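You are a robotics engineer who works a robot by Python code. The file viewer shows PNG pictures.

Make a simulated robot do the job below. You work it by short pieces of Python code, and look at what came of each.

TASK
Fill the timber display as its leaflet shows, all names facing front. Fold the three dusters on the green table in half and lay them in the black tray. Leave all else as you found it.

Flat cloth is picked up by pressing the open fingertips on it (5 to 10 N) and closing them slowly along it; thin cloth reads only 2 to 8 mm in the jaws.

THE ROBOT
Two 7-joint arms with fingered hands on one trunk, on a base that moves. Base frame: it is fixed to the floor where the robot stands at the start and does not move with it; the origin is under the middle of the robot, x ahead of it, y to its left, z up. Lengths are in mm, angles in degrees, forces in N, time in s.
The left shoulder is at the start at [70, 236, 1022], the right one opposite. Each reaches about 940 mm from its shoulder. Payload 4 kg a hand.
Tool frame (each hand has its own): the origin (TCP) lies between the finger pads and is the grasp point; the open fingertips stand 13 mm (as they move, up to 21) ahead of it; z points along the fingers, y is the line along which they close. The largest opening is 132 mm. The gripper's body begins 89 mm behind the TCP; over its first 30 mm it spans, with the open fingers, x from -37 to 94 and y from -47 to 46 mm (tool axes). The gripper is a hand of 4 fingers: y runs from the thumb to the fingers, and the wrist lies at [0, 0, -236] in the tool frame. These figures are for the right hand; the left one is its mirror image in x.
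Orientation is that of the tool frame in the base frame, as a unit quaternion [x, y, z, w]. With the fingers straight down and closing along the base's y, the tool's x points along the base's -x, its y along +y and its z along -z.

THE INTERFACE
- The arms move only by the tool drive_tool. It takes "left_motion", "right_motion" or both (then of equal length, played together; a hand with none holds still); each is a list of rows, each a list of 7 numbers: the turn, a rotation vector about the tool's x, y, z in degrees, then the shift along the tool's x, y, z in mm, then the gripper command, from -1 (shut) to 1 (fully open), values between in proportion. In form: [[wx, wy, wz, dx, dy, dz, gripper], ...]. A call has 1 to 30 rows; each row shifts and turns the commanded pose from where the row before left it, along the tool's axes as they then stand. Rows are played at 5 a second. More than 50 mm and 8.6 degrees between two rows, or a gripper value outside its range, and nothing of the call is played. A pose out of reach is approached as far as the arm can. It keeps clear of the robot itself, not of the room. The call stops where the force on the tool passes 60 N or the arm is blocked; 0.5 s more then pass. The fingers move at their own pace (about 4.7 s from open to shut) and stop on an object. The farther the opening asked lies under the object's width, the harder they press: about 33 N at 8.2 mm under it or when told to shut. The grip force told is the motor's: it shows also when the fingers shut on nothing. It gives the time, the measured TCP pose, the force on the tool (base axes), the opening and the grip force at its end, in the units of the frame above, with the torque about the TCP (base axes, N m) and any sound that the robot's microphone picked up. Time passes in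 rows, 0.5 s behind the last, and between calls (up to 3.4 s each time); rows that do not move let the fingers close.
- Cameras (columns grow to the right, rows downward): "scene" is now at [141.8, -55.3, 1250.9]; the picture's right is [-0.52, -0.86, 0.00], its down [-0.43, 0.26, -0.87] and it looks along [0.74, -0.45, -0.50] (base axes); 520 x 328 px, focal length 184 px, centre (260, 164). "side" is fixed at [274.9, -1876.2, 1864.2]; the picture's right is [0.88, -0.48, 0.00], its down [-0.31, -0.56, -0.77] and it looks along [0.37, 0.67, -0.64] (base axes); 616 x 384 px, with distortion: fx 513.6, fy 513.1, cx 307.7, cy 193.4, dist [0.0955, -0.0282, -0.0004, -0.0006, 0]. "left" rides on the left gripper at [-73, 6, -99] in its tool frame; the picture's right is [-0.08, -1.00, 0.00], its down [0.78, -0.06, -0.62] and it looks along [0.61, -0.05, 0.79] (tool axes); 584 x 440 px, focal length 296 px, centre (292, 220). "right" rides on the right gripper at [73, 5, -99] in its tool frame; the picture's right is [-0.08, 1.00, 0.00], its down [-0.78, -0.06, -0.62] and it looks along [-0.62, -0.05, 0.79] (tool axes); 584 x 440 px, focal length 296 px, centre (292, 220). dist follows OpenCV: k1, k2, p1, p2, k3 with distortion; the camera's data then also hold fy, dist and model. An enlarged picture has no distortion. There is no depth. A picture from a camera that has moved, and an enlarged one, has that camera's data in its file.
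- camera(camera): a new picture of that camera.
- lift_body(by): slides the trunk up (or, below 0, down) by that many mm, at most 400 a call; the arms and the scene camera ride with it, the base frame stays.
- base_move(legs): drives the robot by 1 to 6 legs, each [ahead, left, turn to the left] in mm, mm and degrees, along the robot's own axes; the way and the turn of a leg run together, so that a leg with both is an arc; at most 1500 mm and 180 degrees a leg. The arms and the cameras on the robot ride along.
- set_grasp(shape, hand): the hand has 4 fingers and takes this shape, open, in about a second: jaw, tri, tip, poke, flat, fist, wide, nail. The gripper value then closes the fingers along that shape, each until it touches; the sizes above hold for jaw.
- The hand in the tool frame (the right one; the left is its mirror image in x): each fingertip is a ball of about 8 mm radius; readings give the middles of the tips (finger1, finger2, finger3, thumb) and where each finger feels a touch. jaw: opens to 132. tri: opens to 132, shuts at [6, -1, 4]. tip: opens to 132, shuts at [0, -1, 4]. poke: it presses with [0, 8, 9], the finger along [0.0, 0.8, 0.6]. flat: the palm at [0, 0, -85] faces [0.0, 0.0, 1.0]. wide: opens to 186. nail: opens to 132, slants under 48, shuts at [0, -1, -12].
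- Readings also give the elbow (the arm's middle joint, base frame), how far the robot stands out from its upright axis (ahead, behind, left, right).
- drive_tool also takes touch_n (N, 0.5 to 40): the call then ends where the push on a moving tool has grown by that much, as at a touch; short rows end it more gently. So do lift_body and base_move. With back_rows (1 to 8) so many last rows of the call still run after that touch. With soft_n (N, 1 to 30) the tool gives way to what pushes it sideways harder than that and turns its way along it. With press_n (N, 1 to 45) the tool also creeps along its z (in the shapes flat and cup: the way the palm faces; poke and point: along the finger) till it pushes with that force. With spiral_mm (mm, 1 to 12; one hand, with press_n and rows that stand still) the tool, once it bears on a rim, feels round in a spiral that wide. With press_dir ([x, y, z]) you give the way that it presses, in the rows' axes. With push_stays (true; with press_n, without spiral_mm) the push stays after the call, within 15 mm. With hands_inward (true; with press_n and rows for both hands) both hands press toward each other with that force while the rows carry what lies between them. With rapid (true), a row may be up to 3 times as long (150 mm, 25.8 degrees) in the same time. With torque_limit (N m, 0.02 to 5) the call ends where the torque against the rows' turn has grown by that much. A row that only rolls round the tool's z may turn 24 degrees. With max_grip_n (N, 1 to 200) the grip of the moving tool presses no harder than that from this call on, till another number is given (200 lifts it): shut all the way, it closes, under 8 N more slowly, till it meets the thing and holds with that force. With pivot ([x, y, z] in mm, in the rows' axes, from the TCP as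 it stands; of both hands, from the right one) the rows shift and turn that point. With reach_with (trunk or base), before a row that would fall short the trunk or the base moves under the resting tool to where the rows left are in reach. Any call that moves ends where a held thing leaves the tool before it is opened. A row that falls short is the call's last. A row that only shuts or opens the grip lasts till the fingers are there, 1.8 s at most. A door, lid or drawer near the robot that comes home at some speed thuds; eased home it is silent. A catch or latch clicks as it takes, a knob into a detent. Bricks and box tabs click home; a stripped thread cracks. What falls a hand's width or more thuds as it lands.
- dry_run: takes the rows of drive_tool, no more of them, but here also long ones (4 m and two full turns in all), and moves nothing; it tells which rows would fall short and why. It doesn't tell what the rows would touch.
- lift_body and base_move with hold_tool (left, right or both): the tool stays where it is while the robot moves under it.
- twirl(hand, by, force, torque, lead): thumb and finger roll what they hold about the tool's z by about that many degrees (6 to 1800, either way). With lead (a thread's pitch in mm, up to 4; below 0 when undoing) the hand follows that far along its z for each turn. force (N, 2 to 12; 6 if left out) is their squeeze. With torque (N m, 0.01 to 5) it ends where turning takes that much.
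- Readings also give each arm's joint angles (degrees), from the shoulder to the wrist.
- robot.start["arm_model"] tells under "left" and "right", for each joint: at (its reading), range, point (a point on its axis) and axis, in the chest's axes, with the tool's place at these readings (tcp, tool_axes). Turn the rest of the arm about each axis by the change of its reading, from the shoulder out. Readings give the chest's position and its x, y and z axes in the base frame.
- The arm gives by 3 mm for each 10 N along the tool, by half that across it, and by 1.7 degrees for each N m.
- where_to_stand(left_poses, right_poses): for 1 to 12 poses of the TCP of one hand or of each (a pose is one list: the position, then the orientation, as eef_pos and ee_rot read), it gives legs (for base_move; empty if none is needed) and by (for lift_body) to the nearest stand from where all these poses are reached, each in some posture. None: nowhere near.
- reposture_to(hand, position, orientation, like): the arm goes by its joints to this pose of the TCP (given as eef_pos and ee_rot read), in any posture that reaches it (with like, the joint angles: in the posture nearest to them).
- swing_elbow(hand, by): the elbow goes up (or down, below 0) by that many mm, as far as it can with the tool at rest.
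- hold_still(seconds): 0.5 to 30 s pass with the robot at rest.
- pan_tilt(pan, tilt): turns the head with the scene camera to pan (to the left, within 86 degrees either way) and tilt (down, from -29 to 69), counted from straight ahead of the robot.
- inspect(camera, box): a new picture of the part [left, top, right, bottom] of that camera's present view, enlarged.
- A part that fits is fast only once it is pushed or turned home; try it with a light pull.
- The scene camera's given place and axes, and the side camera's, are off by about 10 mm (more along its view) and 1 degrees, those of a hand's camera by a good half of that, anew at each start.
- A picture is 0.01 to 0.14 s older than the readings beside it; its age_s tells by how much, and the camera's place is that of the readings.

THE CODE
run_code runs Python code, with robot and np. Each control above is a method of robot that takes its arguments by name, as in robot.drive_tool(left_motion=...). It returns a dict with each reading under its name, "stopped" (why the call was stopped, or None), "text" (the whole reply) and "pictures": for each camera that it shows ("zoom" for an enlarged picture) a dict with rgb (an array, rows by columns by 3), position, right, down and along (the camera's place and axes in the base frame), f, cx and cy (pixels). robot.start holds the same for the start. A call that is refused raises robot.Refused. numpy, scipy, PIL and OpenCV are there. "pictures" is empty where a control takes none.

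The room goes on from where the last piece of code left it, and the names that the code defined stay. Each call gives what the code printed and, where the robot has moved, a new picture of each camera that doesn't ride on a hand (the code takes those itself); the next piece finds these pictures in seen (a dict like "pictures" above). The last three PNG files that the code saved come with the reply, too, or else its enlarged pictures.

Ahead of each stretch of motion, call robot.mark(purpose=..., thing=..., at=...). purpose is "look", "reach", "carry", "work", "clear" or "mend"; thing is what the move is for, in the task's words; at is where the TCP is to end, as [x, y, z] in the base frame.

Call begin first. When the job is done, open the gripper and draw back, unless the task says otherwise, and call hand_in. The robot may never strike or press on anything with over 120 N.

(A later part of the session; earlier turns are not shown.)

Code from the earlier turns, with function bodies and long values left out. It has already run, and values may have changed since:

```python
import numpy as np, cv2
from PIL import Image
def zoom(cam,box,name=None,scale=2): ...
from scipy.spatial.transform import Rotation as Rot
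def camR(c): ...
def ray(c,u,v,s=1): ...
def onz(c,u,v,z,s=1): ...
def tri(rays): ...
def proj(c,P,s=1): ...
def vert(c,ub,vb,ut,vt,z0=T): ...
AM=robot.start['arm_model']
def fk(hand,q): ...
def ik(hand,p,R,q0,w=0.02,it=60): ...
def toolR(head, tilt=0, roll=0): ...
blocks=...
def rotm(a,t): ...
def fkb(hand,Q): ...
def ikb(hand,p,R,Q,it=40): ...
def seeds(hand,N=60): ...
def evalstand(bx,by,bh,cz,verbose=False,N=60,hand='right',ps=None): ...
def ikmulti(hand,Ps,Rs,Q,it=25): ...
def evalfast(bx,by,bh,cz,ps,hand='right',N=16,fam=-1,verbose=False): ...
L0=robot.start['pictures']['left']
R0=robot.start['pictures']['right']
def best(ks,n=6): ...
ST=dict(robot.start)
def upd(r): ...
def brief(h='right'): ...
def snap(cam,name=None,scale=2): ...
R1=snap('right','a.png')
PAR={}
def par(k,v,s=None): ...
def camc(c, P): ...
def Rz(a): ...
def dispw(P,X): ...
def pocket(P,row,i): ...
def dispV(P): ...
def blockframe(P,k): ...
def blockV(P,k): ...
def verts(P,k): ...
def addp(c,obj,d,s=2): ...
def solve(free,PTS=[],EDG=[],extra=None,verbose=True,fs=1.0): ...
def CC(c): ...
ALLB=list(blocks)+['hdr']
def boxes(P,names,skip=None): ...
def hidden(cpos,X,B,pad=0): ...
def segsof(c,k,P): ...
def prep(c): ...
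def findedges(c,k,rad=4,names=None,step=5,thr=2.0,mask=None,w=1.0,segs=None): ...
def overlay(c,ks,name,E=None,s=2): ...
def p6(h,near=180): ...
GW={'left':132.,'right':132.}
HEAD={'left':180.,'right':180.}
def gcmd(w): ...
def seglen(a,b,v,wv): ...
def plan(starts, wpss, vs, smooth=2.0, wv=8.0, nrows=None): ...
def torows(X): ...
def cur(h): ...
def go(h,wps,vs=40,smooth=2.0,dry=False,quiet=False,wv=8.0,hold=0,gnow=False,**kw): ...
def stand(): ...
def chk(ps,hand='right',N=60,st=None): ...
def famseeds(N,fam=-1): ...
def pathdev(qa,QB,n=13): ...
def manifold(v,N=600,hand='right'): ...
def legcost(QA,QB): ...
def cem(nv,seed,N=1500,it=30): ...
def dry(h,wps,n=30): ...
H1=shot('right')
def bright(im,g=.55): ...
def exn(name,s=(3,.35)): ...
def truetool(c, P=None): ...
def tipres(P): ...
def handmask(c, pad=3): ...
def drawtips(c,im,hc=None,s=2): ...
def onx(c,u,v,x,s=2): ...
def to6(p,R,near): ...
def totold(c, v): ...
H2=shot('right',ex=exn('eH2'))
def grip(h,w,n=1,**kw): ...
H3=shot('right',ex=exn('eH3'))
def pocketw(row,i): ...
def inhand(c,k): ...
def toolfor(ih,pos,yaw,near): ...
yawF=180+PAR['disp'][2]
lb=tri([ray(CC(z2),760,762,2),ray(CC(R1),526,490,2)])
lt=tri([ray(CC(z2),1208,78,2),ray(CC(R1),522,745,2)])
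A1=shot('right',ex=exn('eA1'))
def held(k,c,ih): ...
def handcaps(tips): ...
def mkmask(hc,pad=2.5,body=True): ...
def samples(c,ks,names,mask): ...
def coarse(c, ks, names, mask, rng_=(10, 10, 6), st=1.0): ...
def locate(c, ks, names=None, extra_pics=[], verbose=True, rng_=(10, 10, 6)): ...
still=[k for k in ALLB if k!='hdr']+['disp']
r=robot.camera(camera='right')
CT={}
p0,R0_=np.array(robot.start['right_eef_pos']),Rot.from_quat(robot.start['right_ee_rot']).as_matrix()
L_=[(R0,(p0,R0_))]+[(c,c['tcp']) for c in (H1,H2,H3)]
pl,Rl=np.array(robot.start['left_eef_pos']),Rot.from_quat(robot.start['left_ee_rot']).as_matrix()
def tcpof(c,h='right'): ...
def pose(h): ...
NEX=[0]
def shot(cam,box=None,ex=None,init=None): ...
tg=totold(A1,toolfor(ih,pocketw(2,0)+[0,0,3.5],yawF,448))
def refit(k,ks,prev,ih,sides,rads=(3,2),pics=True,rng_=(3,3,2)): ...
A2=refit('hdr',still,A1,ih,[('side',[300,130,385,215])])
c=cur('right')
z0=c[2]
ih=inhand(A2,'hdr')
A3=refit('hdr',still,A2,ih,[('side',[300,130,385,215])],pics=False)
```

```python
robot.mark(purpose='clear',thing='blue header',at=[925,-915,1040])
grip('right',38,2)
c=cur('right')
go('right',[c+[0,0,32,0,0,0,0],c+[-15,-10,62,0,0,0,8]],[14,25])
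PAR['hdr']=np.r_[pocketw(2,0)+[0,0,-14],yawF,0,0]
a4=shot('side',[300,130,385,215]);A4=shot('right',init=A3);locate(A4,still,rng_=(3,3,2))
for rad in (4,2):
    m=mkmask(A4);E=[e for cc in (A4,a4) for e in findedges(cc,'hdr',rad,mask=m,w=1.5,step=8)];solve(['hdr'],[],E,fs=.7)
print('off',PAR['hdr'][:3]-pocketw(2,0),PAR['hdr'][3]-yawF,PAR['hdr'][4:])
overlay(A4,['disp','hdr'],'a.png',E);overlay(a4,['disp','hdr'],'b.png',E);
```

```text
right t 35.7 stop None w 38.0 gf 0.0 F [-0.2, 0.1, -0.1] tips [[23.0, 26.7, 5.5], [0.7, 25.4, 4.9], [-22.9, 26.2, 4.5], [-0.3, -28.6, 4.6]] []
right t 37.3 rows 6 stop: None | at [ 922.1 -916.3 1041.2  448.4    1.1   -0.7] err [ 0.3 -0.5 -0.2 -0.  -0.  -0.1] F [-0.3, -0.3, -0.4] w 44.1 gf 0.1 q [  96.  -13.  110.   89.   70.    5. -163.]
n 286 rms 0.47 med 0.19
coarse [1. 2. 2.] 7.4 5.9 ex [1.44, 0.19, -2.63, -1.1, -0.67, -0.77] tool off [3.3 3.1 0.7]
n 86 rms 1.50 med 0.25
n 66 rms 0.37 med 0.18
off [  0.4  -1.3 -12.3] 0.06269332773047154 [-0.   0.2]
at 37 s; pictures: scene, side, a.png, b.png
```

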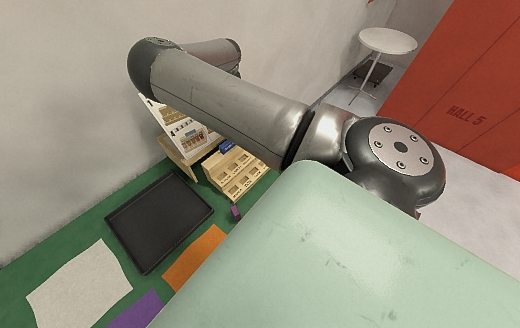

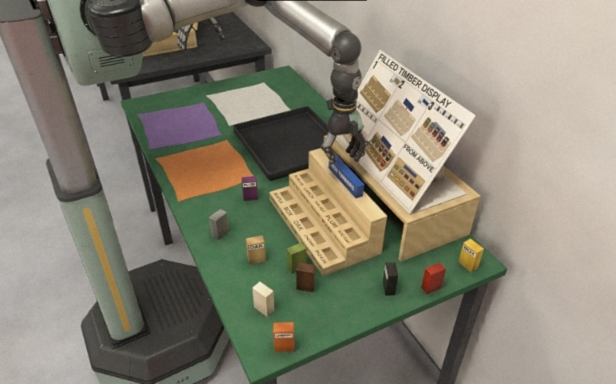

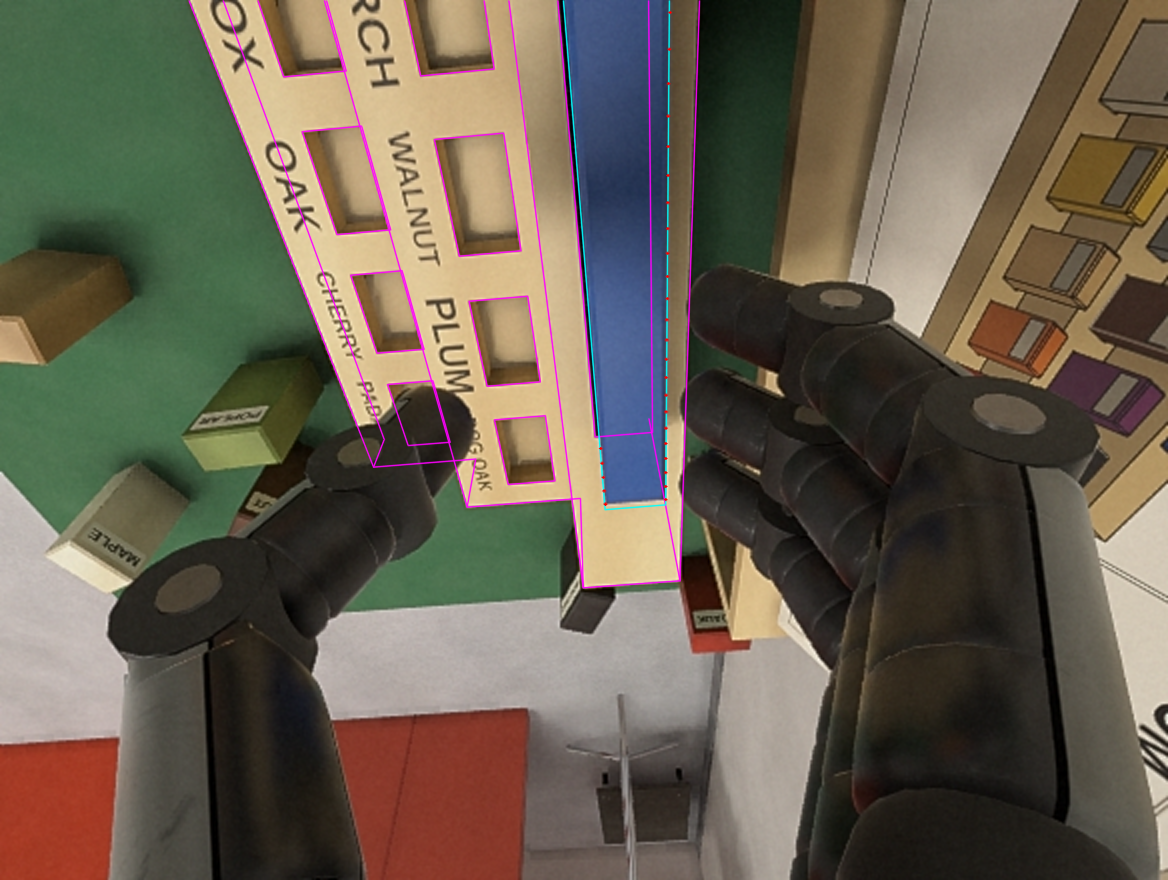

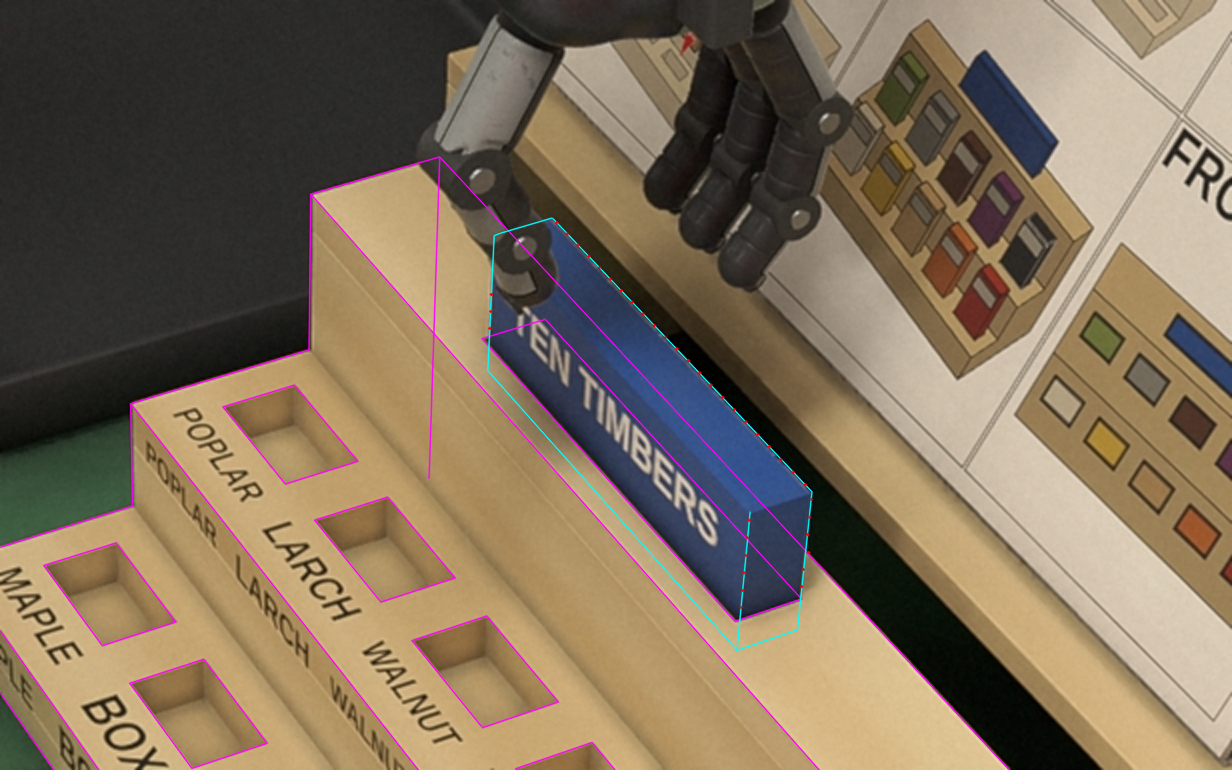

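```python
PAR['hdr']=np.r_[pocketw(2,0)+[0.3,-0.3,-13.5],yawF,0,0]
bx,by,bh,cz=stand();o=np.array([bx,by,cz]);Rb=Rz(bh);print(stand())
def iknear(v,q,hand='right'):
    Q,ok,mg,el=ikb(hand,Rb.T@(np.array(v[:3],float)-o),Rb.T@toolR(*v[3:6]),np.array([q],float),it=60);return Q[0],ok[0]
def showleg(qa,qb):
    f=np.linspace(0,1,11);QQ=qa+f[:,None]*(qb-qa);P,RR,pts,_=fkb('right',QQ);P=P@Rb.T+o;RR=Rb@RR
    for p,R,e in zip(P,RR,pts):print('    ',p.round(),R[:,2].round(2),'elb',(Rb@e[3]+o).round())
vA=[870,-1240,1000,425,0,0];vB=[885,-1225,990,470,5,0];vC=[901,-1205,975,512.8,10,0]
qA,ok=iknear(vA,[76,34,118,45,60,0,-148]);print(qA,ok)
qB,ok=iknear(vB,[30,35,42,55,-30,-78,-50]);print(qB,ok)
qC,ok=iknear(vC,[70,66,-100,52,-52,10,10]);print(qC,ok)
showleg(qA,qC);print();showleg(qA,qB);print();showleg(qB,qC)
```

```text
(np.float64(386.9), np.float64(-486.1), np.float64(0.41252248420420584), np.float64(1422.3))
[  92.2   46.4  147.    36.5   46.    46.5 -166.7] False
[ 36.5  38.6  37.9  43.4 -25.  -89.8 -46.4] True
[  75.2   62.9 -101.6   37.5  -58.9   13.9    8.2] True
     [  852. -1223.  1001.] [-0. -0. -1.] elb [ 686. -981. 1407.]
     [  695. -1397.  1078.] [-0.3 -0.4 -0.8] elb [ 671. -994. 1409.]
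     [  585. -1515.  1258.] [-0.6 -0.7 -0.4] elb [  659. -1003.  1416.]
     [  566. -1552.  1489.] [-0.6 -0.8  0.1] elb [  652. -1008.  1424.]
     [  652. -1508.  1695.] [-0.3 -0.7  0.6] elb [  650. -1010.  1430.]
     [  819. -1404.  1805.] [ 0.1 -0.5  0.9] elb [  651. -1009.  1432.]
     [ 1011. -1280.  1776.] [ 0.6 -0.2  0.8] elb [  654. -1007.  1428.]
     [ 1154. -1180.  1614.] [0.9 0.1 0.4] elb [  656. -1005.  1418.]
     [ 1191. -1132.  1373.] [ 1.   0.1 -0.2] elb [  655. -1005.  1404.]
     [ 1099. -1145.  1133.] [ 0.7  0.1 -0.7] elb [  649. -1008.  1387.]
     [  901. -1205.   975.] [ 0.1 -0.1 -1. ] elb [  636. -1014.  1371.]

     [  852. -1223.  1001.] [-0. -0. -1.] elb [ 686. -981. 1407.]
     [  802. -1317.   990.] [-0.1 -0.3 -1. ] elb [ 684. -982. 1388.]
     [  764. -1407.  1014.] [-0.1 -0.5 -0.8] elb [ 681. -981. 1371.]
     [  752. -1479.  1067.] [ 0.  -0.8 -0.7] elb [ 677. -980. 1354.]
     [  772. -1521.  1129.] [ 0.2 -0.9 -0.5] elb [ 674. -979. 1338.]
     [  821. -1526.  1178.] [ 0.4 -0.8 -0.4] elb [ 670. -976. 1321.]
     [  884. -1495.  1197.] [ 0.6 -0.7 -0.4] elb [ 665. -973. 1304.]
     [  937. -1435.  1176.] [ 0.7 -0.5 -0.5] elb [ 659. -968. 1287.]
     [  961. -1361.  1122.] [ 0.6 -0.3 -0.7] elb [ 652. -963. 1268.]
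     [  943. -1286.  1052.] [ 0.4 -0.2 -0.9] elb [ 643. -957. 1249.]
     [  885. -1225.   990.] [ 0.  -0.1 -1. ] elb [ 632. -950. 1230.]

     [  885. -1225.   990.] [ 0.  -0.1 -1. ] elb [ 632. -950. 1230.]
     [  950. -1240.  1028.] [ 0.1 -0.3 -0.9] elb [ 644. -956. 1249.]
     [ 1009. -1239.  1061.] [ 0.2 -0.4 -0.9] elb [ 654. -961. 1267.]
     [ 1057. -1227.  1084.] [ 0.4 -0.4 -0.8] elb [ 660. -966. 1285.]
     [ 1089. -1209.  1093.] [ 0.5 -0.4 -0.8] elb [ 664. -971. 1301.]
     [ 1104. -1190.  1087.] [ 0.5 -0.4 -0.8] elb [ 666. -977. 1315.]
     [ 1100. -1177.  1069.] [ 0.5 -0.3 -0.8] elb [ 665. -983. 1329.]
     [ 1076. -1172.  1043.] [ 0.5 -0.3 -0.8] elb [ 661. -990. 1341.]
     [ 1033. -1177.  1016.] [ 0.4 -0.2 -0.9] elb [ 655. -997. 1352.]
     [  973. -1189.   991.] [ 0.3 -0.1 -0.9] elb [  647. -1005.  1362.]
     [  901. -1205.   975.] [ 0.1 -0.1 -1. ] elb [  636. -1014.  1371.]
at 37 s; pictures: none, as the robot has not moved
```

```python
def trace(v,q,hand='right',step=3,n=200,sign=-1):
    p=Rb.T@(np.array(v[:3],float)-o);R=Rb.T@toolR(*v[3:6]);q,ok=iknear(v,q,hand);out=[];prev=None;rgs=np.array(AM[hand]['range'])
    if not ok:return np.zeros((0,10))
    for i in range(n):
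        P,RR,pts,axs=fk(hand,q);out.append(np.r_[q,Rb@pts[3]+o])
        J=np.vstack([np.cross(axs,P-pts).T/300,axs.T]);nv=np.linalg.svd(J)[2][-1]
        if prev is None:nv*=np.sign(nv[2])*sign
        else:nv*=np.sign(nv@prev)
        prev=nv;q2=q+step*nv
        if (q2<rgs[:,0]).any() or (q2>rgs[:,1]).any():break
        q=ikb(hand,p,R,q2[None],it=4)[0][0]
    return np.array(out)
for v in ([840,-1180,950,430,0,0],[820,-1160,940,430,0,0],[850,-1200,980,430,0,0],[860,-1190,930,430,0,0]):
    tr=trace(v,[76,25,118,55,60,0,-148]);print(v,len(tr))
    if len(tr):print(tr[::12].round())
```

```text
[840, -1180, 950, 430, 0, 0] 200
[[   78.    35.   118.    38.    69.    11.  -147.   718.  -939.  1356.]
 [   70.    34.    98.    29.    77.   -11.  -133.   710.  -939.  1329.]
 [   63.    33.    76.    25.    80.   -35.  -122.   706.  -934.  1309.]
 [   55.    32.    54.    27.    79.   -60.  -112.   700.  -923.  1279.]
 [   45.    31.    36.    35.    72.   -83.   -97.   677.  -915.  1237.]
 [   34.    31.    32.    48.    53.   -95.   -76.   642.  -911.  1198.]
 [   28.    29.    37.    57.    28.   -97.   -53.   619.  -905.  1177.]
 [   26.    29.    44.    59.     1.   -98.   -31.   610.  -904.  1170.]
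 [   27.    30.    49.    57.   -27.   -97.    -8.   609.  -913.  1176.]
 [   30.    34.    50.    49.   -52.   -95.    15.   611.  -935.  1197.]
 [   33.    43.    40.    36.   -71.   -84.    36.   609.  -970.  1234.]
 [   37.    51.    17.    28.   -78.   -65.    49.   611.  -993.  1272.]
 [   43.    56.   -10.    25.   -80.   -44.    58.   619. -1002.  1300.]
 [   50.    59.   -37.    26.   -79.   -24.    66.   625. -1006.  1318.]
 [   58.    62.   -64.    31.   -76.    -5.    76.   626. -1011.  1335.]
 [   68.    64.   -91.    38.   -69.    11.    86.   625. -1017.  1356.]
 [   80.    65.  -118.    45.   -59.    22.    98.   628. -1020.  1380.]]
[820, -1160, 940, 430, 0, 0] 21
[[  79.   28.  115.   52.   69.    4. -153.  742. -907. 1354.]
 [  68.   26.   95.   45.   79.  -17. -140.  734. -898. 1310.]]
[850, -1200, 980, 430, 0, 0] 17
[[   80.    42.   122.    25.    71.    19.  -143.   690.  -972.  1364.]
 [   72.    50.   130.     6.    75.    24.  -133.   646. -1001.  1342.]]
[860, -1190, 930, 430, 0, 0] 8
[[  71.   46.  145.   17.   61.   34. -148.  667. -980. 1327.]]
at 37 s; pictures: none, as the robot has not moved
```

```python
vS=to6(np.array([885,-1200,940.]),toolR(512.8,15)@Rz(82.8),430);print(vS)
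tr=trace(vS,[76,25,118,55,60,0,-148]);print(tr[::12].round())
wps=[[890,-1080,1035,435,0,-5,60],[*vS,70]]
wps[0][5]=vS[5]*.5
dry('right',wps);
```

```text
[  885.  -1200.    940.    429.8     1.9   -14.9]
[[   78.    30.   118.    48.    58.    -5.  -151.   737.  -914.  1351.]
 [   68.    26.    97.    44.    65.   -25.  -135.   733.  -899.  1309.]
 [   57.    24.    76.    43.    66.   -47.  -119.   719.  -887.  1266.]
 [   46.    23.    58.    47.    59.   -66.   -99.   692.  -879.  1222.]
 [   36.    23.    50.    55.    41.   -78.   -75.   658.  -875.  1184.]
 [   30.    23.    49.    60.    17.   -82.   -50.   630.  -877.  1165.]
 [   26.    25.    50.    61.    -9.   -83.   -26.   611.  -888.  1160.]
 [   25.    30.    50.    57.   -34.   -80.    -1.   597.  -912.  1169.]
 [   24.    38.    41.    50.   -54.   -71.    23.   584.  -948.  1193.]
 [   24.    48.    23.    44.   -65.   -55.    43.   575.  -984.  1229.]
 [   26.    57.    -2.    43.   -67.   -35.    59.   572. -1008.  1265.]
 [   33.    64.   -28.    45.   -64.   -18.    72.   573. -1024.  1299.]
 [   45.    68.   -56.    48.   -58.    -5.    83.   578. -1032.  1328.]
 [   60.    71.   -85.    51.   -51.     4.    93.   585. -1036.  1354.]
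 [   76.    70.  -113.    55.   -43.    11.   104.   595. -1036.  1378.]
 [   91.    67.  -141.    58.   -32.    17.   115.   611. -1032.  1403.]]
every row is in reach
at 37 s; pictures: scene, side
```

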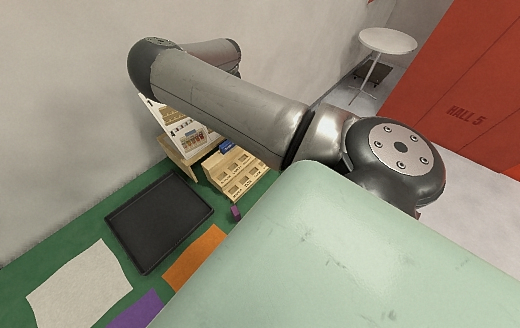

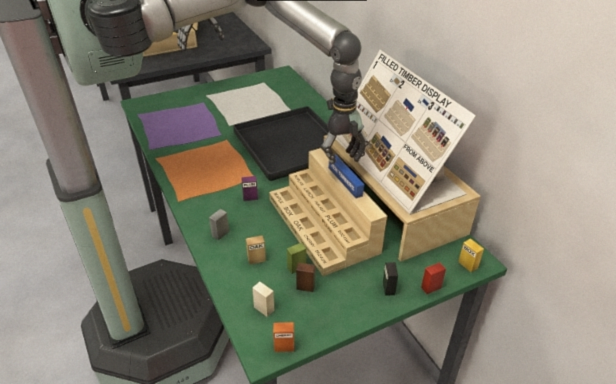

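```python
robot.mark(purpose='reach',thing='BOG OAK block',at=[901,-1205,875])
go('right',wps,[40,30])
r=upd(robot.swing_elbow(hand='right',by=-260));print(r['stopped'],ST['time_s'],ST['right_joint angles'],ST['right_elbow'],cur('right'))
```

```text
right t 40.8 rows 12 stop: None | at [  884.4 -1199.7   939.    429.6     1.9   -14.8] err [-0.6  0.3 -1.  -0.2  0.1  0.1] F [-0.6, -0.4, 0.2] w 68.7 gf 0.1 q [  76.   28.  112.   49.   61.  -11. -148.]
None 43.3 [30.5, 22.6, 48.6, 60.6, 23.6, -82.9, -55.8] [631.1, -876.2, 1163.8] [  883.3 -1199.3   939.5   429.4     1.7   -14.6    70. ]
at 43 s; pictures: scene, side
```

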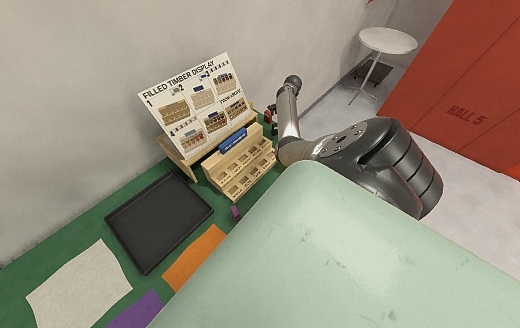

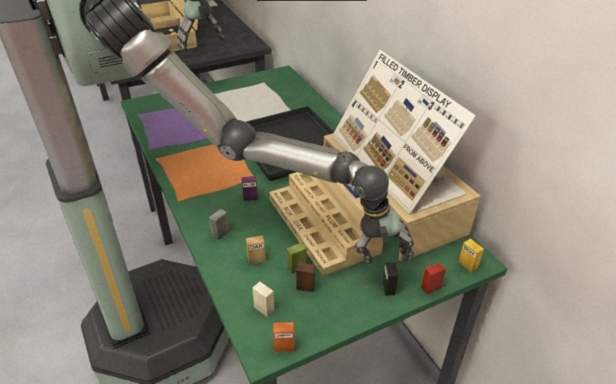

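```python
bx,by,bh,cz=stand();o=np.array([bx,by,cz]);Rb=Rz(bh)
vH=[888,-1199,940,152.8,15,0]
qH,ok=iknear(vH,[25,30,50,57,-36,-80,-82]);print(qH,ok)
showleg(np.array(ST['right_joint angles']),qH)
```

```text
[ 24.8  30.1  48.7  56.4 -35.5 -79.6 -82. ] True
     [  883. -1199.   944.] [ 0.2 -0.1 -1. ] elb [ 633. -875. 1165.]
     [  885. -1204.   944.] [ 0.2 -0.1 -1. ] elb [ 629. -880. 1165.]
     [  887. -1207.   945.] [ 0.2 -0.1 -1. ] elb [ 626. -884. 1166.]
     [  889. -1210.   945.] [ 0.2 -0.1 -1. ] elb [ 622. -888. 1166.]
     [  891. -1211.   945.] [ 0.2 -0.1 -1. ] elb [ 619. -892. 1166.]
     [  892. -1212.   945.] [ 0.2 -0.1 -1. ] elb [ 615. -896. 1167.]
     [  893. -1211.   944.] [ 0.2 -0.1 -1. ] elb [ 611. -900. 1167.]
     [  893. -1209.   944.] [ 0.2 -0.1 -1. ] elb [ 608. -904. 1168.]
     [  892. -1207.   943.] [ 0.2 -0.1 -1. ] elb [ 604. -907. 1168.]
     [  890. -1203.   941.] [ 0.2 -0.1 -1. ] elb [ 601. -911. 1169.]
     [  888. -1199.   940.] [ 0.2 -0.1 -1. ] elb [ 597. -915. 1170.]
at 43 s; pictures: none, as the robot has not moved
```

```python
r=upd(robot.reposture_to(hand='right',position=vH[:3],orientation=Rot.from_matrix(toolR(*vH[3:])).as_quat().tolist(),like=qH.tolist()));HEAD['right']=152.8
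print(r['stopped'],ST['time_s'],ST['right_joint angles'],ST['right_elbow'],cur('right'))
assert ST['right_joint angles'][4]<-15
r=upd(robot.swing_elbow(hand='right',by=185));print(r['stopped'],ST['time_s'],ST['right_joint angles'],ST['right_elbow'],cur('right'))
r=upd(robot.set_grasp(shape='tip',hand='right'));GW['right']=132;print(ST['right_fingertips'],ST['right_grip_width'])
B1=shot('right');EB=locate(B1,ALLB+['disp']);Image.fromarray(drawtips(B1,bright(overlay(B1,ALLB+['disp'],None,EB),.7))).save('a.png')
b1=shot('side',[330,170,450,300]);Image.fromarray(drawtips(b1,bright(overlay(b1,['bog'],None),.7),B1)).save('b.png')
```

```text
None 45.4 [24.8, 30.0, 49.2, 57.2, -36.9, -80.0, -80.8] [595.0, -915.1, 1169.1] [  888.6 -1198.1   940.5   152.7    15.1    -0.1    70. ]
None 48.3 [42.1, 67.6, -49.3, 48.2, -60.3, -9.0, -1.5] [574.0, -1033.0, 1321.0] [  888.1 -1199.4   940.7   152.7    14.8     0.2    70. ]
[[22.9, 98.5, -9.1], [-0.3, 73.2, 5.8], [-23.8, 99.5, -9.9], [0.1, -73.2, 4.1]] 131.1
n 127 rms 0.67 med 0.23
coarse [-2. 10. -6.] 6.2 2.0 ex [-5.73, 6.67, 0.81, 0.5, 0.82, -0.96] tool off [ 0.6 -9.2  5.6]
at 49 s; pictures: scene, side, a.png, b.png
```

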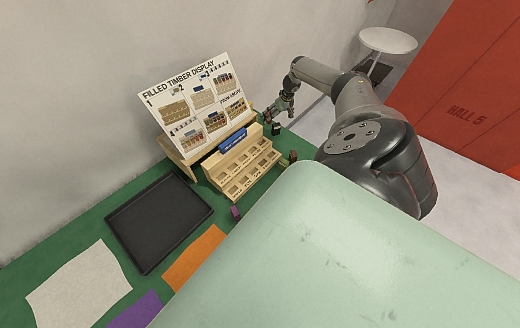

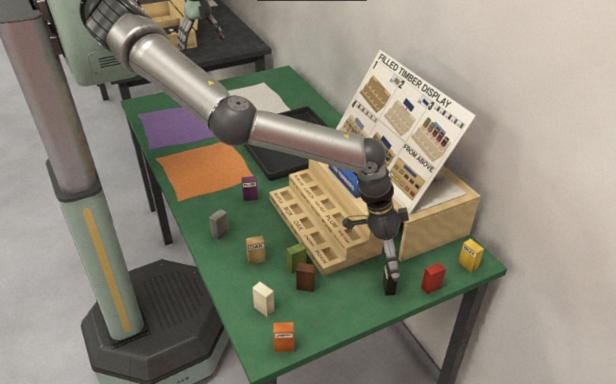

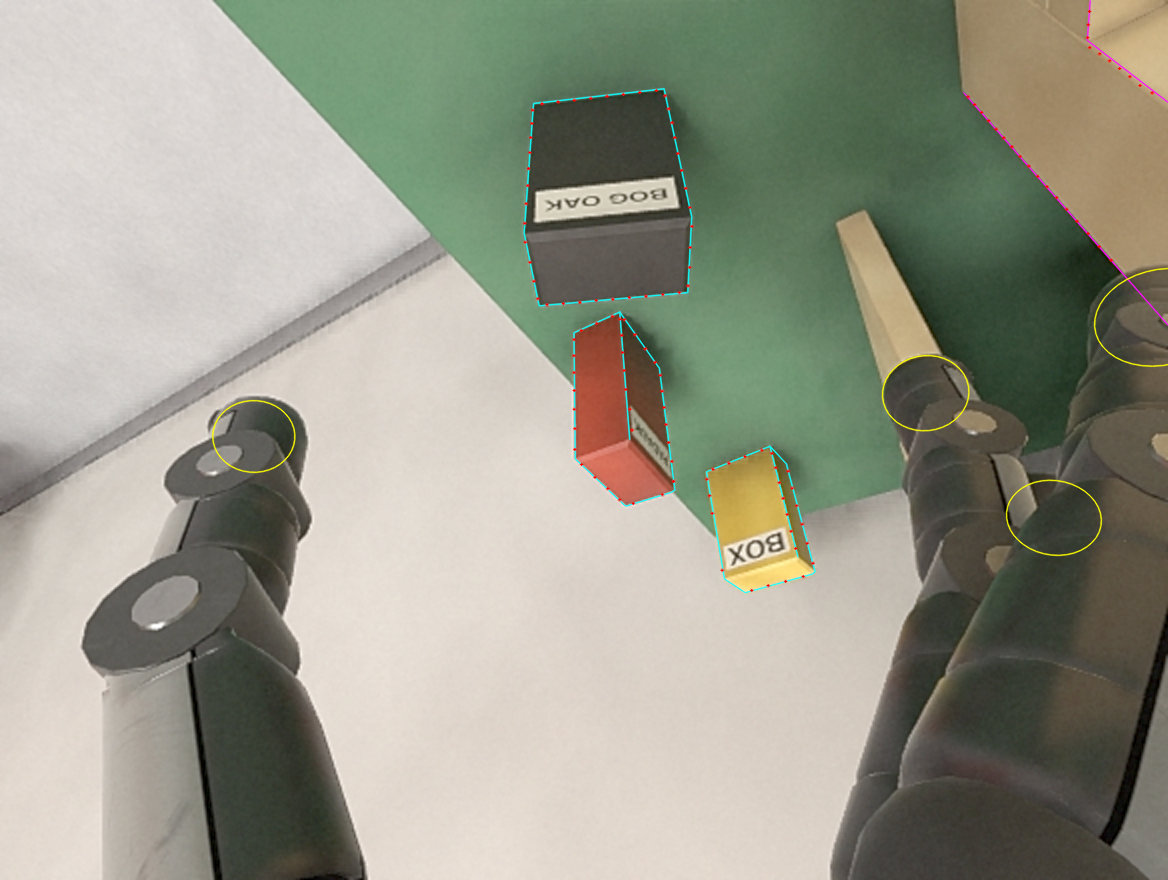

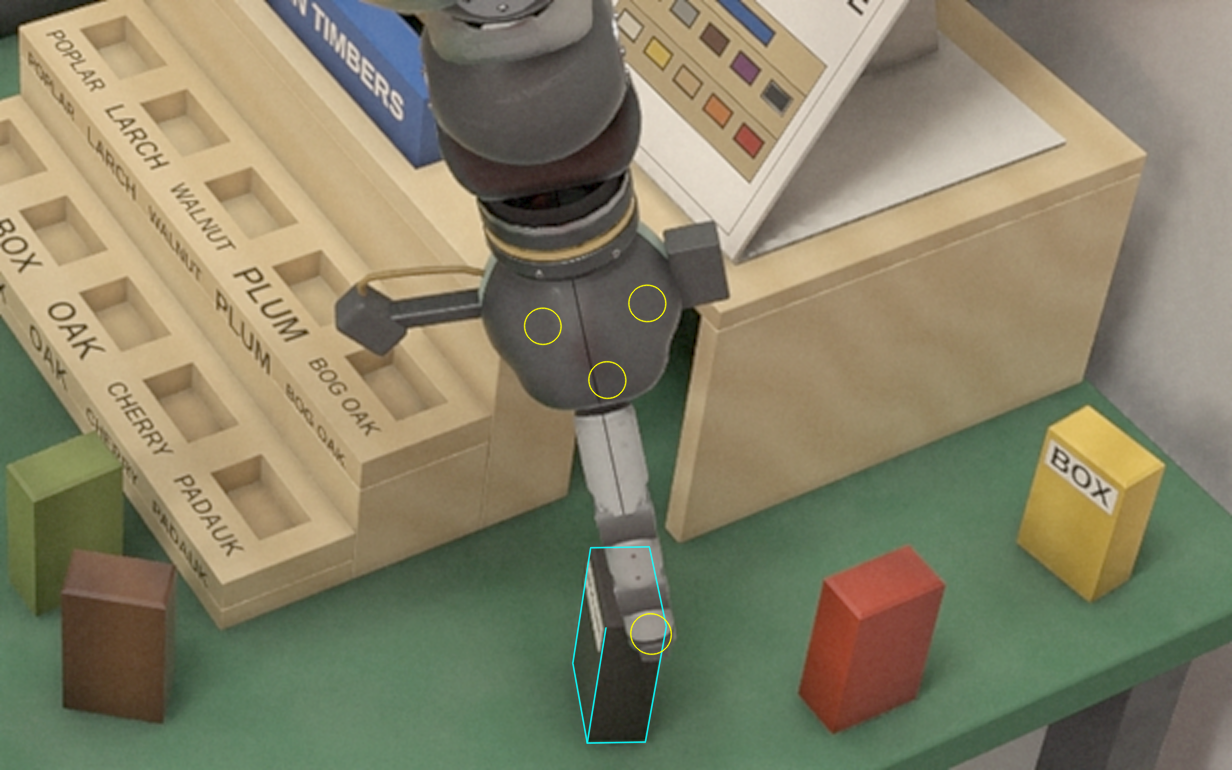

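```python
rs=np.array([987.1,-1140.7]);RISER=(np.array([*rs,802]),Rz(-1.9),np.array([0,0,0.]),np.array([243,470,152.]))
lb_,lt_=lb[0],lt[0];up=(lt_-lb_)/np.linalg.norm(lt_-lb_);yy=Rz(-1.9)[:,1];up=up-yy*(up@yy);up/=np.linalg.norm(up)
LEAF=(lb_,np.c_[np.cross(yy,up),yy,up],np.array([-1,0,0.]),np.array([6,430,305.]))
WALL=(np.array([1235,-1300,0.]),Rz(-1.9),np.array([0,-800,0.]),np.array([100,2000,2000.]))
TABLE=(np.array([470,-1282,802.]),Rz(-1.9),np.array([0,0,-30.]),np.array([755,1400,0.]))
def obstacles(skip=None):
    B={k:b for k,b in zip([k for k in ALLB if k!=skip]+['step1','step2','step3'],boxes(PAR,ALLB,skip))}
    B.update(riser=RISER,leaflet=LEAF,wall=WALL,table=TABLE);return B
def tipsfor(w,shape='tip'):
    y=w/2+7.5;idle=[99,-9.5] if shape=='tip' else [y,5]
    return np.array([[23,*idle],[0,y,5],[-23.5,*idle],[0,-y,3.5]])
def spheres(w,shape='tip'):
    S=[];N=[]
    for i,(a,b,r_) in enumerate(handcaps(tipsfor(w,shape))):
        for f in np.linspace(0,1,6):S.append([*(a+f*(b-a)),[8.3,9.3,11][i%3]]);N.append(['f1','f2','f3','thumb'][i//3])
    for s_,n in (([0,0,-125,50],'body'),([0,0,-170,45],'body'),([0,0,-236,55],'wrist'),([77,5,-106,20],'camera'),([-48,0,-110,18],'bracket')):S.append(s_);N.append(n)
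    return np.array(S,float),N
def clear(X,skip=None,ih=None,shape='tip',ign=()):
    B=obstacles(skip);best={}
    for j,v in enumerate(X):
        S,N=spheres(46 if ih is not None else v[6],shape);R=toolR(*v[3:6]);P=S[:,:3]@R.T+v[:3];rad=S[:,3]
        if ih is not None:
            g=np.array([[a,b,c] for a in(-13,0,13) for b in(-23,-8,8,23) for c in(0,20,40,60,78)])
            P=np.vstack([P,(g@ih[1].T+ih[0])@R.T+v[:3]]);rad=np.r_[rad,np.zeros(len(g))];N=N+['load']*len(g)
        for k,(o_,Rk,lo,hi) in B.items():
            q=(P-o_)@Rk;d=np.linalg.norm(np.maximum(np.maximum(lo-q,q-hi),0),axis=1)-rad
            for i in np.where(d<25)[0]:
                key=(N[i],k)
                if key not in ign and (key not in best or d[i]<best[key][0]):best[key]=(round(float(d[i]),1),j)
    return sorted([(v[0],k[0],k[1],v[1]) for k,v in best.items()])
def grasppose(k,tilt,d=9,w=58,near=None,dx=0):
    x,y,a=PAR[k][:3] if len(PAR[k])==3 else PAR[k][[0,1,3]]
    R=toolR(a,tilt);return np.r_[np.array([x,y,PAR['T'][0]+PAR['bd'][2]-d])+Rz(a)@[dx,0,0]-R@[0,0,4.3],a,tilt,0,w]
def placepose(row,i,tilt,d=9,w=46,up=0):
    R=toolR(yawF,tilt);return np.r_[pocketw(row,i)+[0,0,-14+PAR['bd'][2]-d+up]-R@[0,0,4.3],yawF,tilt,0,w]
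for k in blocks:
    for tl in ((18,) if k in('bog','plum','walnut','larch','poplar') else (0,12)):print(k,tl,clear([grasppose(k,tl)],k)[:4])
print(clear([placepose(1,4,18)])[:5])
```

```text
bog 18 [(7.7, 'f1', 'step2', 0), (7.7, 'f1', 'step3', 0), (16.8, 'f3', 'riser', 0)]
plum 18 []
walnut 18 [(23.1, 'thumb', 'poplar', 0)]
larch 18 []
poplar 18 [(15.2, 'f1', 'step2', 0), (17.2, 'f3', 'step2', 0)]
padauk 0 [(21.5, 'f1', 'box', 0)]
padauk 12 [(-0.4, 'camera', 'riser', 0), (19.3, 'camera', 'leaflet', 0), (20.8, 'f1', 'box', 0)]
cherry 0 []
cherry 12 []
oak 0 []
oak 12 []
box 0 [(-8.3, 'f1', 'riser', 0), (-8.3, 'f3', 'riser', 0)]
box 12 [(-8.3, 'f1', 'riser', 0), (-8.3, 'f3', 'riser', 0)]
maple 0 [(7.6, 'f3', 'cherry', 0)]
maple 12 [(11.7, 'f3', 'cherry', 0)]
[(5.4, 'f3', 'step3', 0), (15.9, 'f3', 'hdr', 0), (19.8, 'f2', 'step3', 0), (20.3, 'thumb', 'step3', 0)]
at 49 s; pictures: none, as the robot has not moved
```

```python
def truepath(c,wps,vs,**kw):
    pt,Rt=truetool(c);s=np.r_[to6(pt,Rt,HEAD['right']),GW['right']];X=plan([s],[wps],np.array(vs)/4.,smooth=8,wv=8)[0];return X
g=grasppose('bog',18,w=60);pre=g+[0,0,28,0,0,0,0]
print(clear(truepath(B1,[pre,g],[8,8]))[:6])
go('right',[totold(B1,pre),totold(B1,g)],[5,7],gnow=True)
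print(ST['right_fingertips'])
B2=shot('right',init=B1);EB=locate(B2,ALLB+['disp'],rng_=(4,4,4));Image.fromarray(drawtips(B2,bright(overlay(B2,ALLB+['disp'],None,EB),.7))).save('a.png')
print('err',to6(*truetool(B2),152)-g[:6])
b2=shot('side',[355,230,425,300]);Image.fromarray(drawtips(b2,bright(overlay(b2,['bog'],None),.7),B2)).save('b.png')
```

```text
[(6.2, 'f2', 'bog', 36), (6.2, 'thumb', 'bog', 37), (7.7, 'f1', 'step2', 42), (7.7, 'f1', 'step3', 30), (16.8, 'f3', 'riser', 45)]
right t 52.9 rows 15 stop: None | at [  900.1 -1195.9   870.2   154.     17.8    -0.2] err [ 0.6 -0.3  0.1 -0.2  0.3 -0.5] F [-0.5, -0.2, 0.0] w 60.3 gf 0.1 q [ 40.  60. -52.  37. -49.  -5.  -8.]
[[23.0, 101.0, -12.5], [0.3, 37.3, 4.7], [-23.4, 101.8, -10.0], [0.4, -40.8, 3.0]]
n 120 rms 0.42 med 0.20
coarse [1. 1. 0.] 7.9 4.8 ex [-6.61, 6.34, 1.28, 0.5, 0.87, -0.83] tool off [  0.2 -10.1   5.2]
err [ 0.2 -1.1 -0.2 -0.1  0.3 -0.4]
at 53 s; pictures: scene, side, a.png, b.png
```

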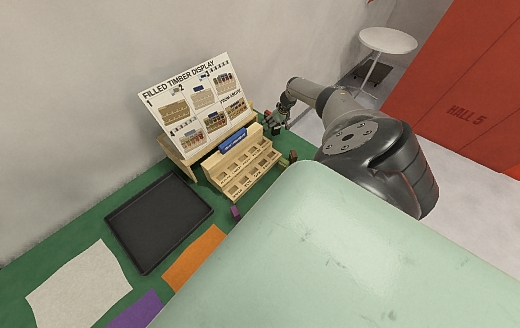

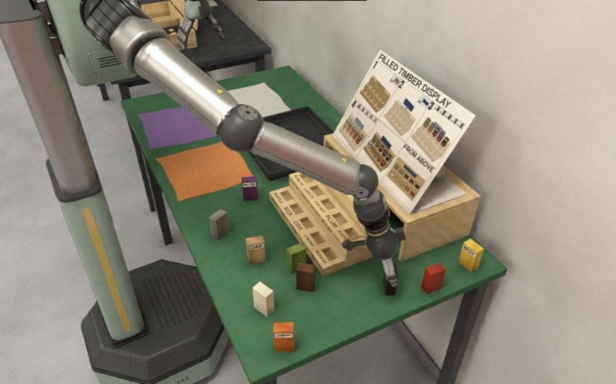

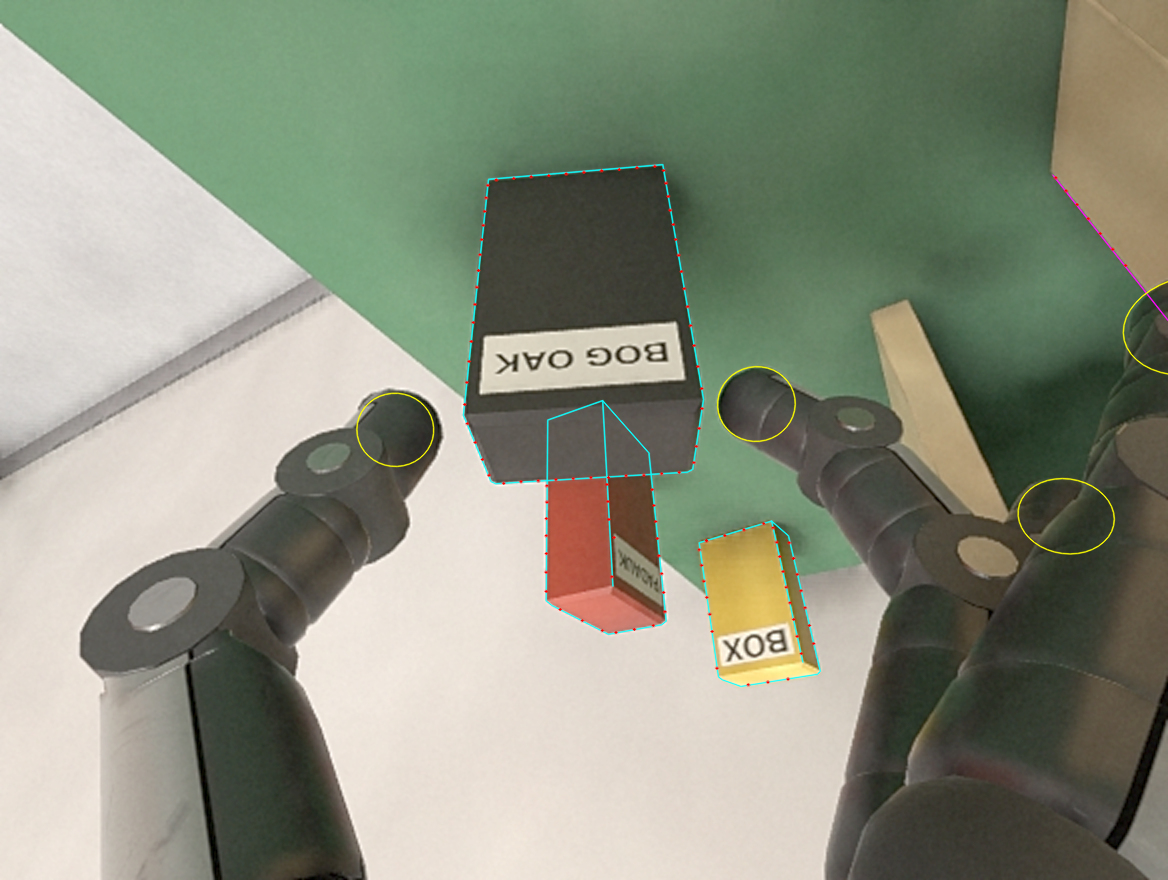

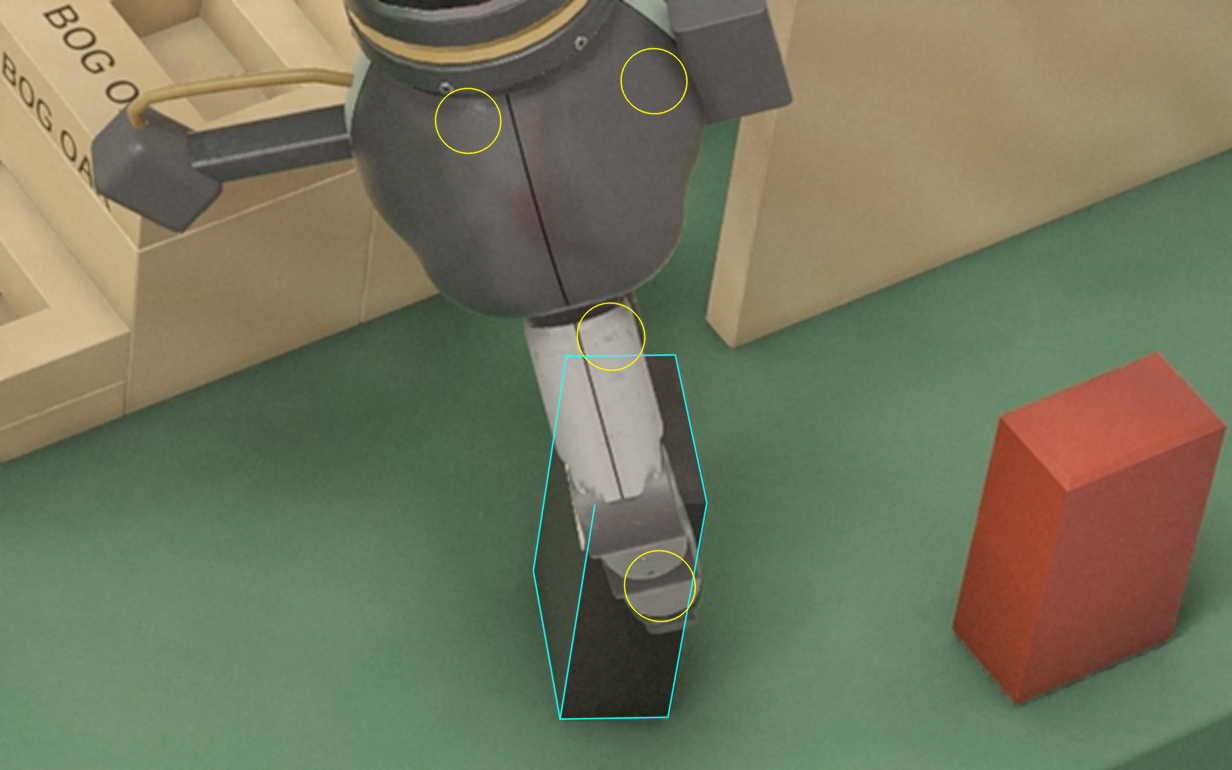

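```python
r=grip('right',34,2,max_grip_n=18)
B3=shot('right',init=B2);EB=locate(B3,[k for k in ALLB if k!='bog']+['disp'],rng_=(1,1,0));Image.fromarray(drawtips(B3,bright(overlay(B3,ALLB+['disp'],None,EB),.7))).save('a.png')
```

```text
right t 54.4 stop None w 42.6 gf 18.0 F [-0.5, -0.1, -0.2] tips [[22.5, 88.3, -2.6], [0.4, 27.0, 4.4], [-22.9, 85.0, -0.9], [0.3, -31.2, 3.5]] [('right_touch', [None, [0.1, 22.3, 4.1], None, [-0.6, -24.5, 1.9]])]
n 49 rms 0.46 med 0.20
coarse [-1.  0.  0.] 8.0 7.9 ex [-6.49, 6.63, 1.34, 0.47, 0.9, -0.76] tool off [  0.4 -10.1   5.3]
at 54 s; pictures: scene, side, a.png
```

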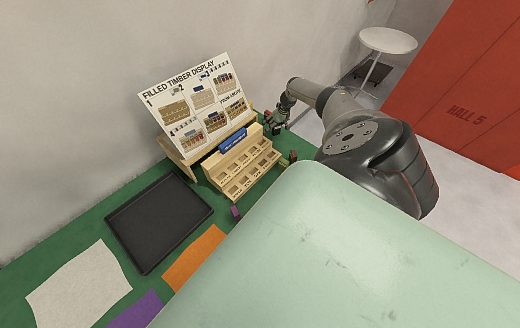

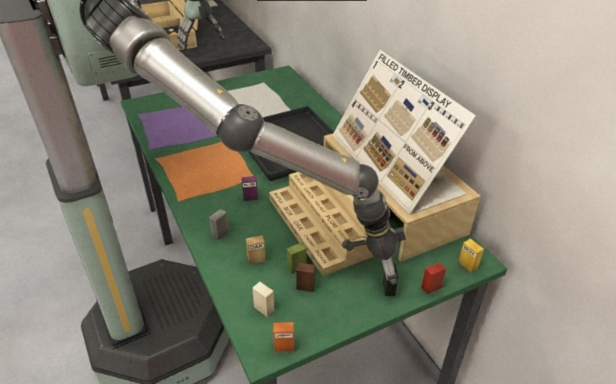

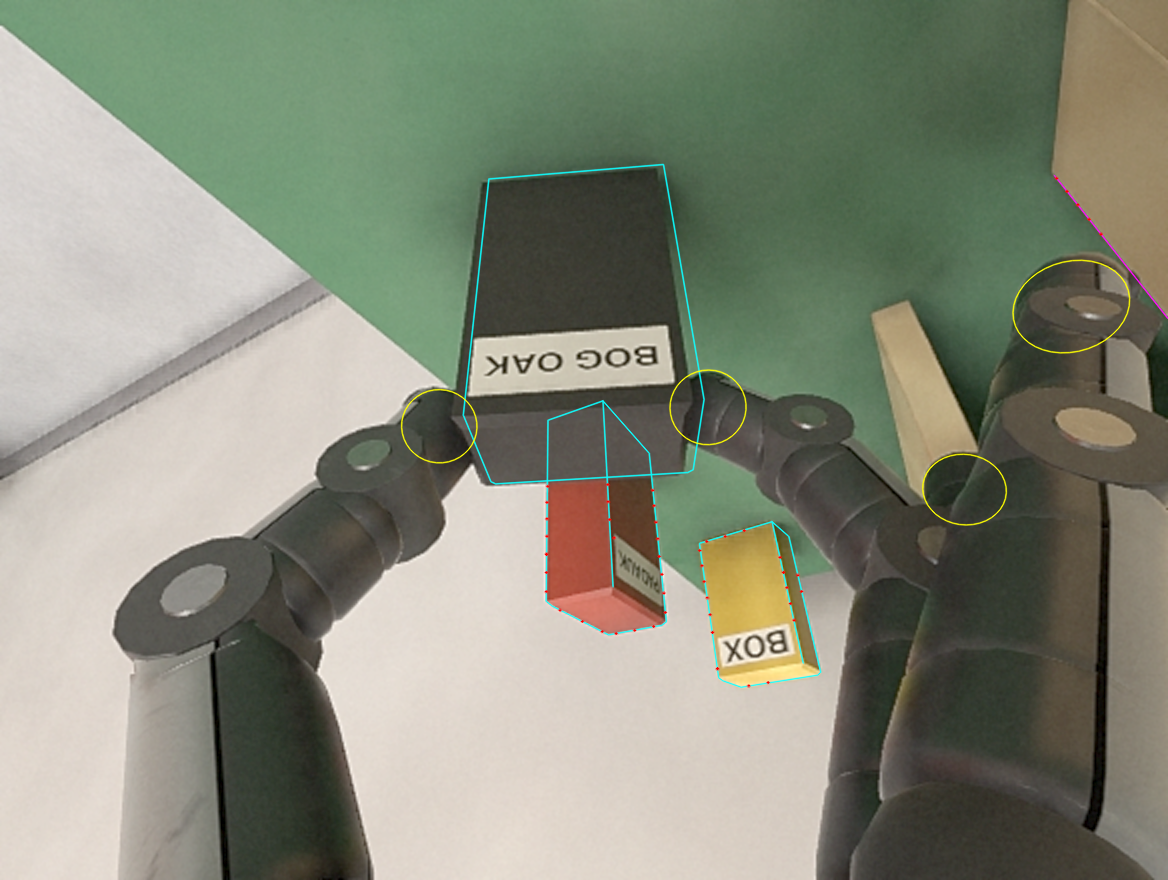

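```python
def tipsfor(w,shape='tip'):
    y=w/2+7.5
    if shape!='tip':return np.array([[23,y,5],[0,y,5],[-23,y,5],[0,-y,3.5]])
    idle=[86,-1.5] if w<=46 else [101,-10.5]
    return np.array([[23,*idle],[0,y-1.5,4.5],[-23.2,*idle],[0,-y-1.5,3.2]])
def fitblock(k,cs,hc,rads=(5,3,2),verbose=True):
    for rad in rads:
        m=mkmask(hc);E=[e for cc in cs for e in findedges(cc,k,rad,mask=m,w=1.5,step=8)]
        solve([k],[],E,fs=.7,verbose=verbose and rad==rads[-1])
    return E
ih=inhand(B3,'bog');held('bog',B3,ih);E=fitblock('bog',[B3,shot('side',[355,230,425,300])],B3);print(PAR['bog']);ih=inhand(B3,'bog');print(ih[0])
def tpath(c,wps,vs,ih=None,skip=None):
    pt,Rt=truetool(c);s=np.r_[to6(pt,Rt,HEAD['right']),GW['right']];X=plan([s],[wps],vs,nrows=80)[0];return clear(X,skip,ih)
tg=np.r_[toolfor(ih,pocketw(1,4)+[0,0,13],yawF,178),34];tg[4:6]=[18,0];print(tg)
c=np.r_[to6(*truetool(B3),152),34]
wps=[c+[-3,-3,75,0,0,0,0],[tg[0]-8,tg[1]-75,tg[2]+22,172,18,0,34],tg+[-3,0,18,0,0,0,0],tg+[-3,0,0,0,0,0,0]]
print(tpath(B3,wps,[22,30,25,10],ih,'bog')[:8])
dry('right',[totold(B3,w) for w in wps]);
```

```text
n 99 rms 0.39 med 0.15
[  900.6 -1207.1   802.7   153.1     0.2    -0.5]
[22.2 -1.2 69.1]
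[  882.  -1047.3   964.    178.1    18.      0.     34. ]
[(0.5, 'load', 'table', 0), (5.9, 'f1', 'step3', 31), (13.2, 'f3', 'hdr', 57), (13.4, 'load', 'step2', 80), (18.0, 'load', 'step3', 48), (20.0, 'f3', 'riser', 1), (20.6, 'f3', 'step3', 80), (21.7, 'f1', 'step2', 0)]
every row is in reach
at 54 s; pictures: scene, side, 117_zoom.png
```

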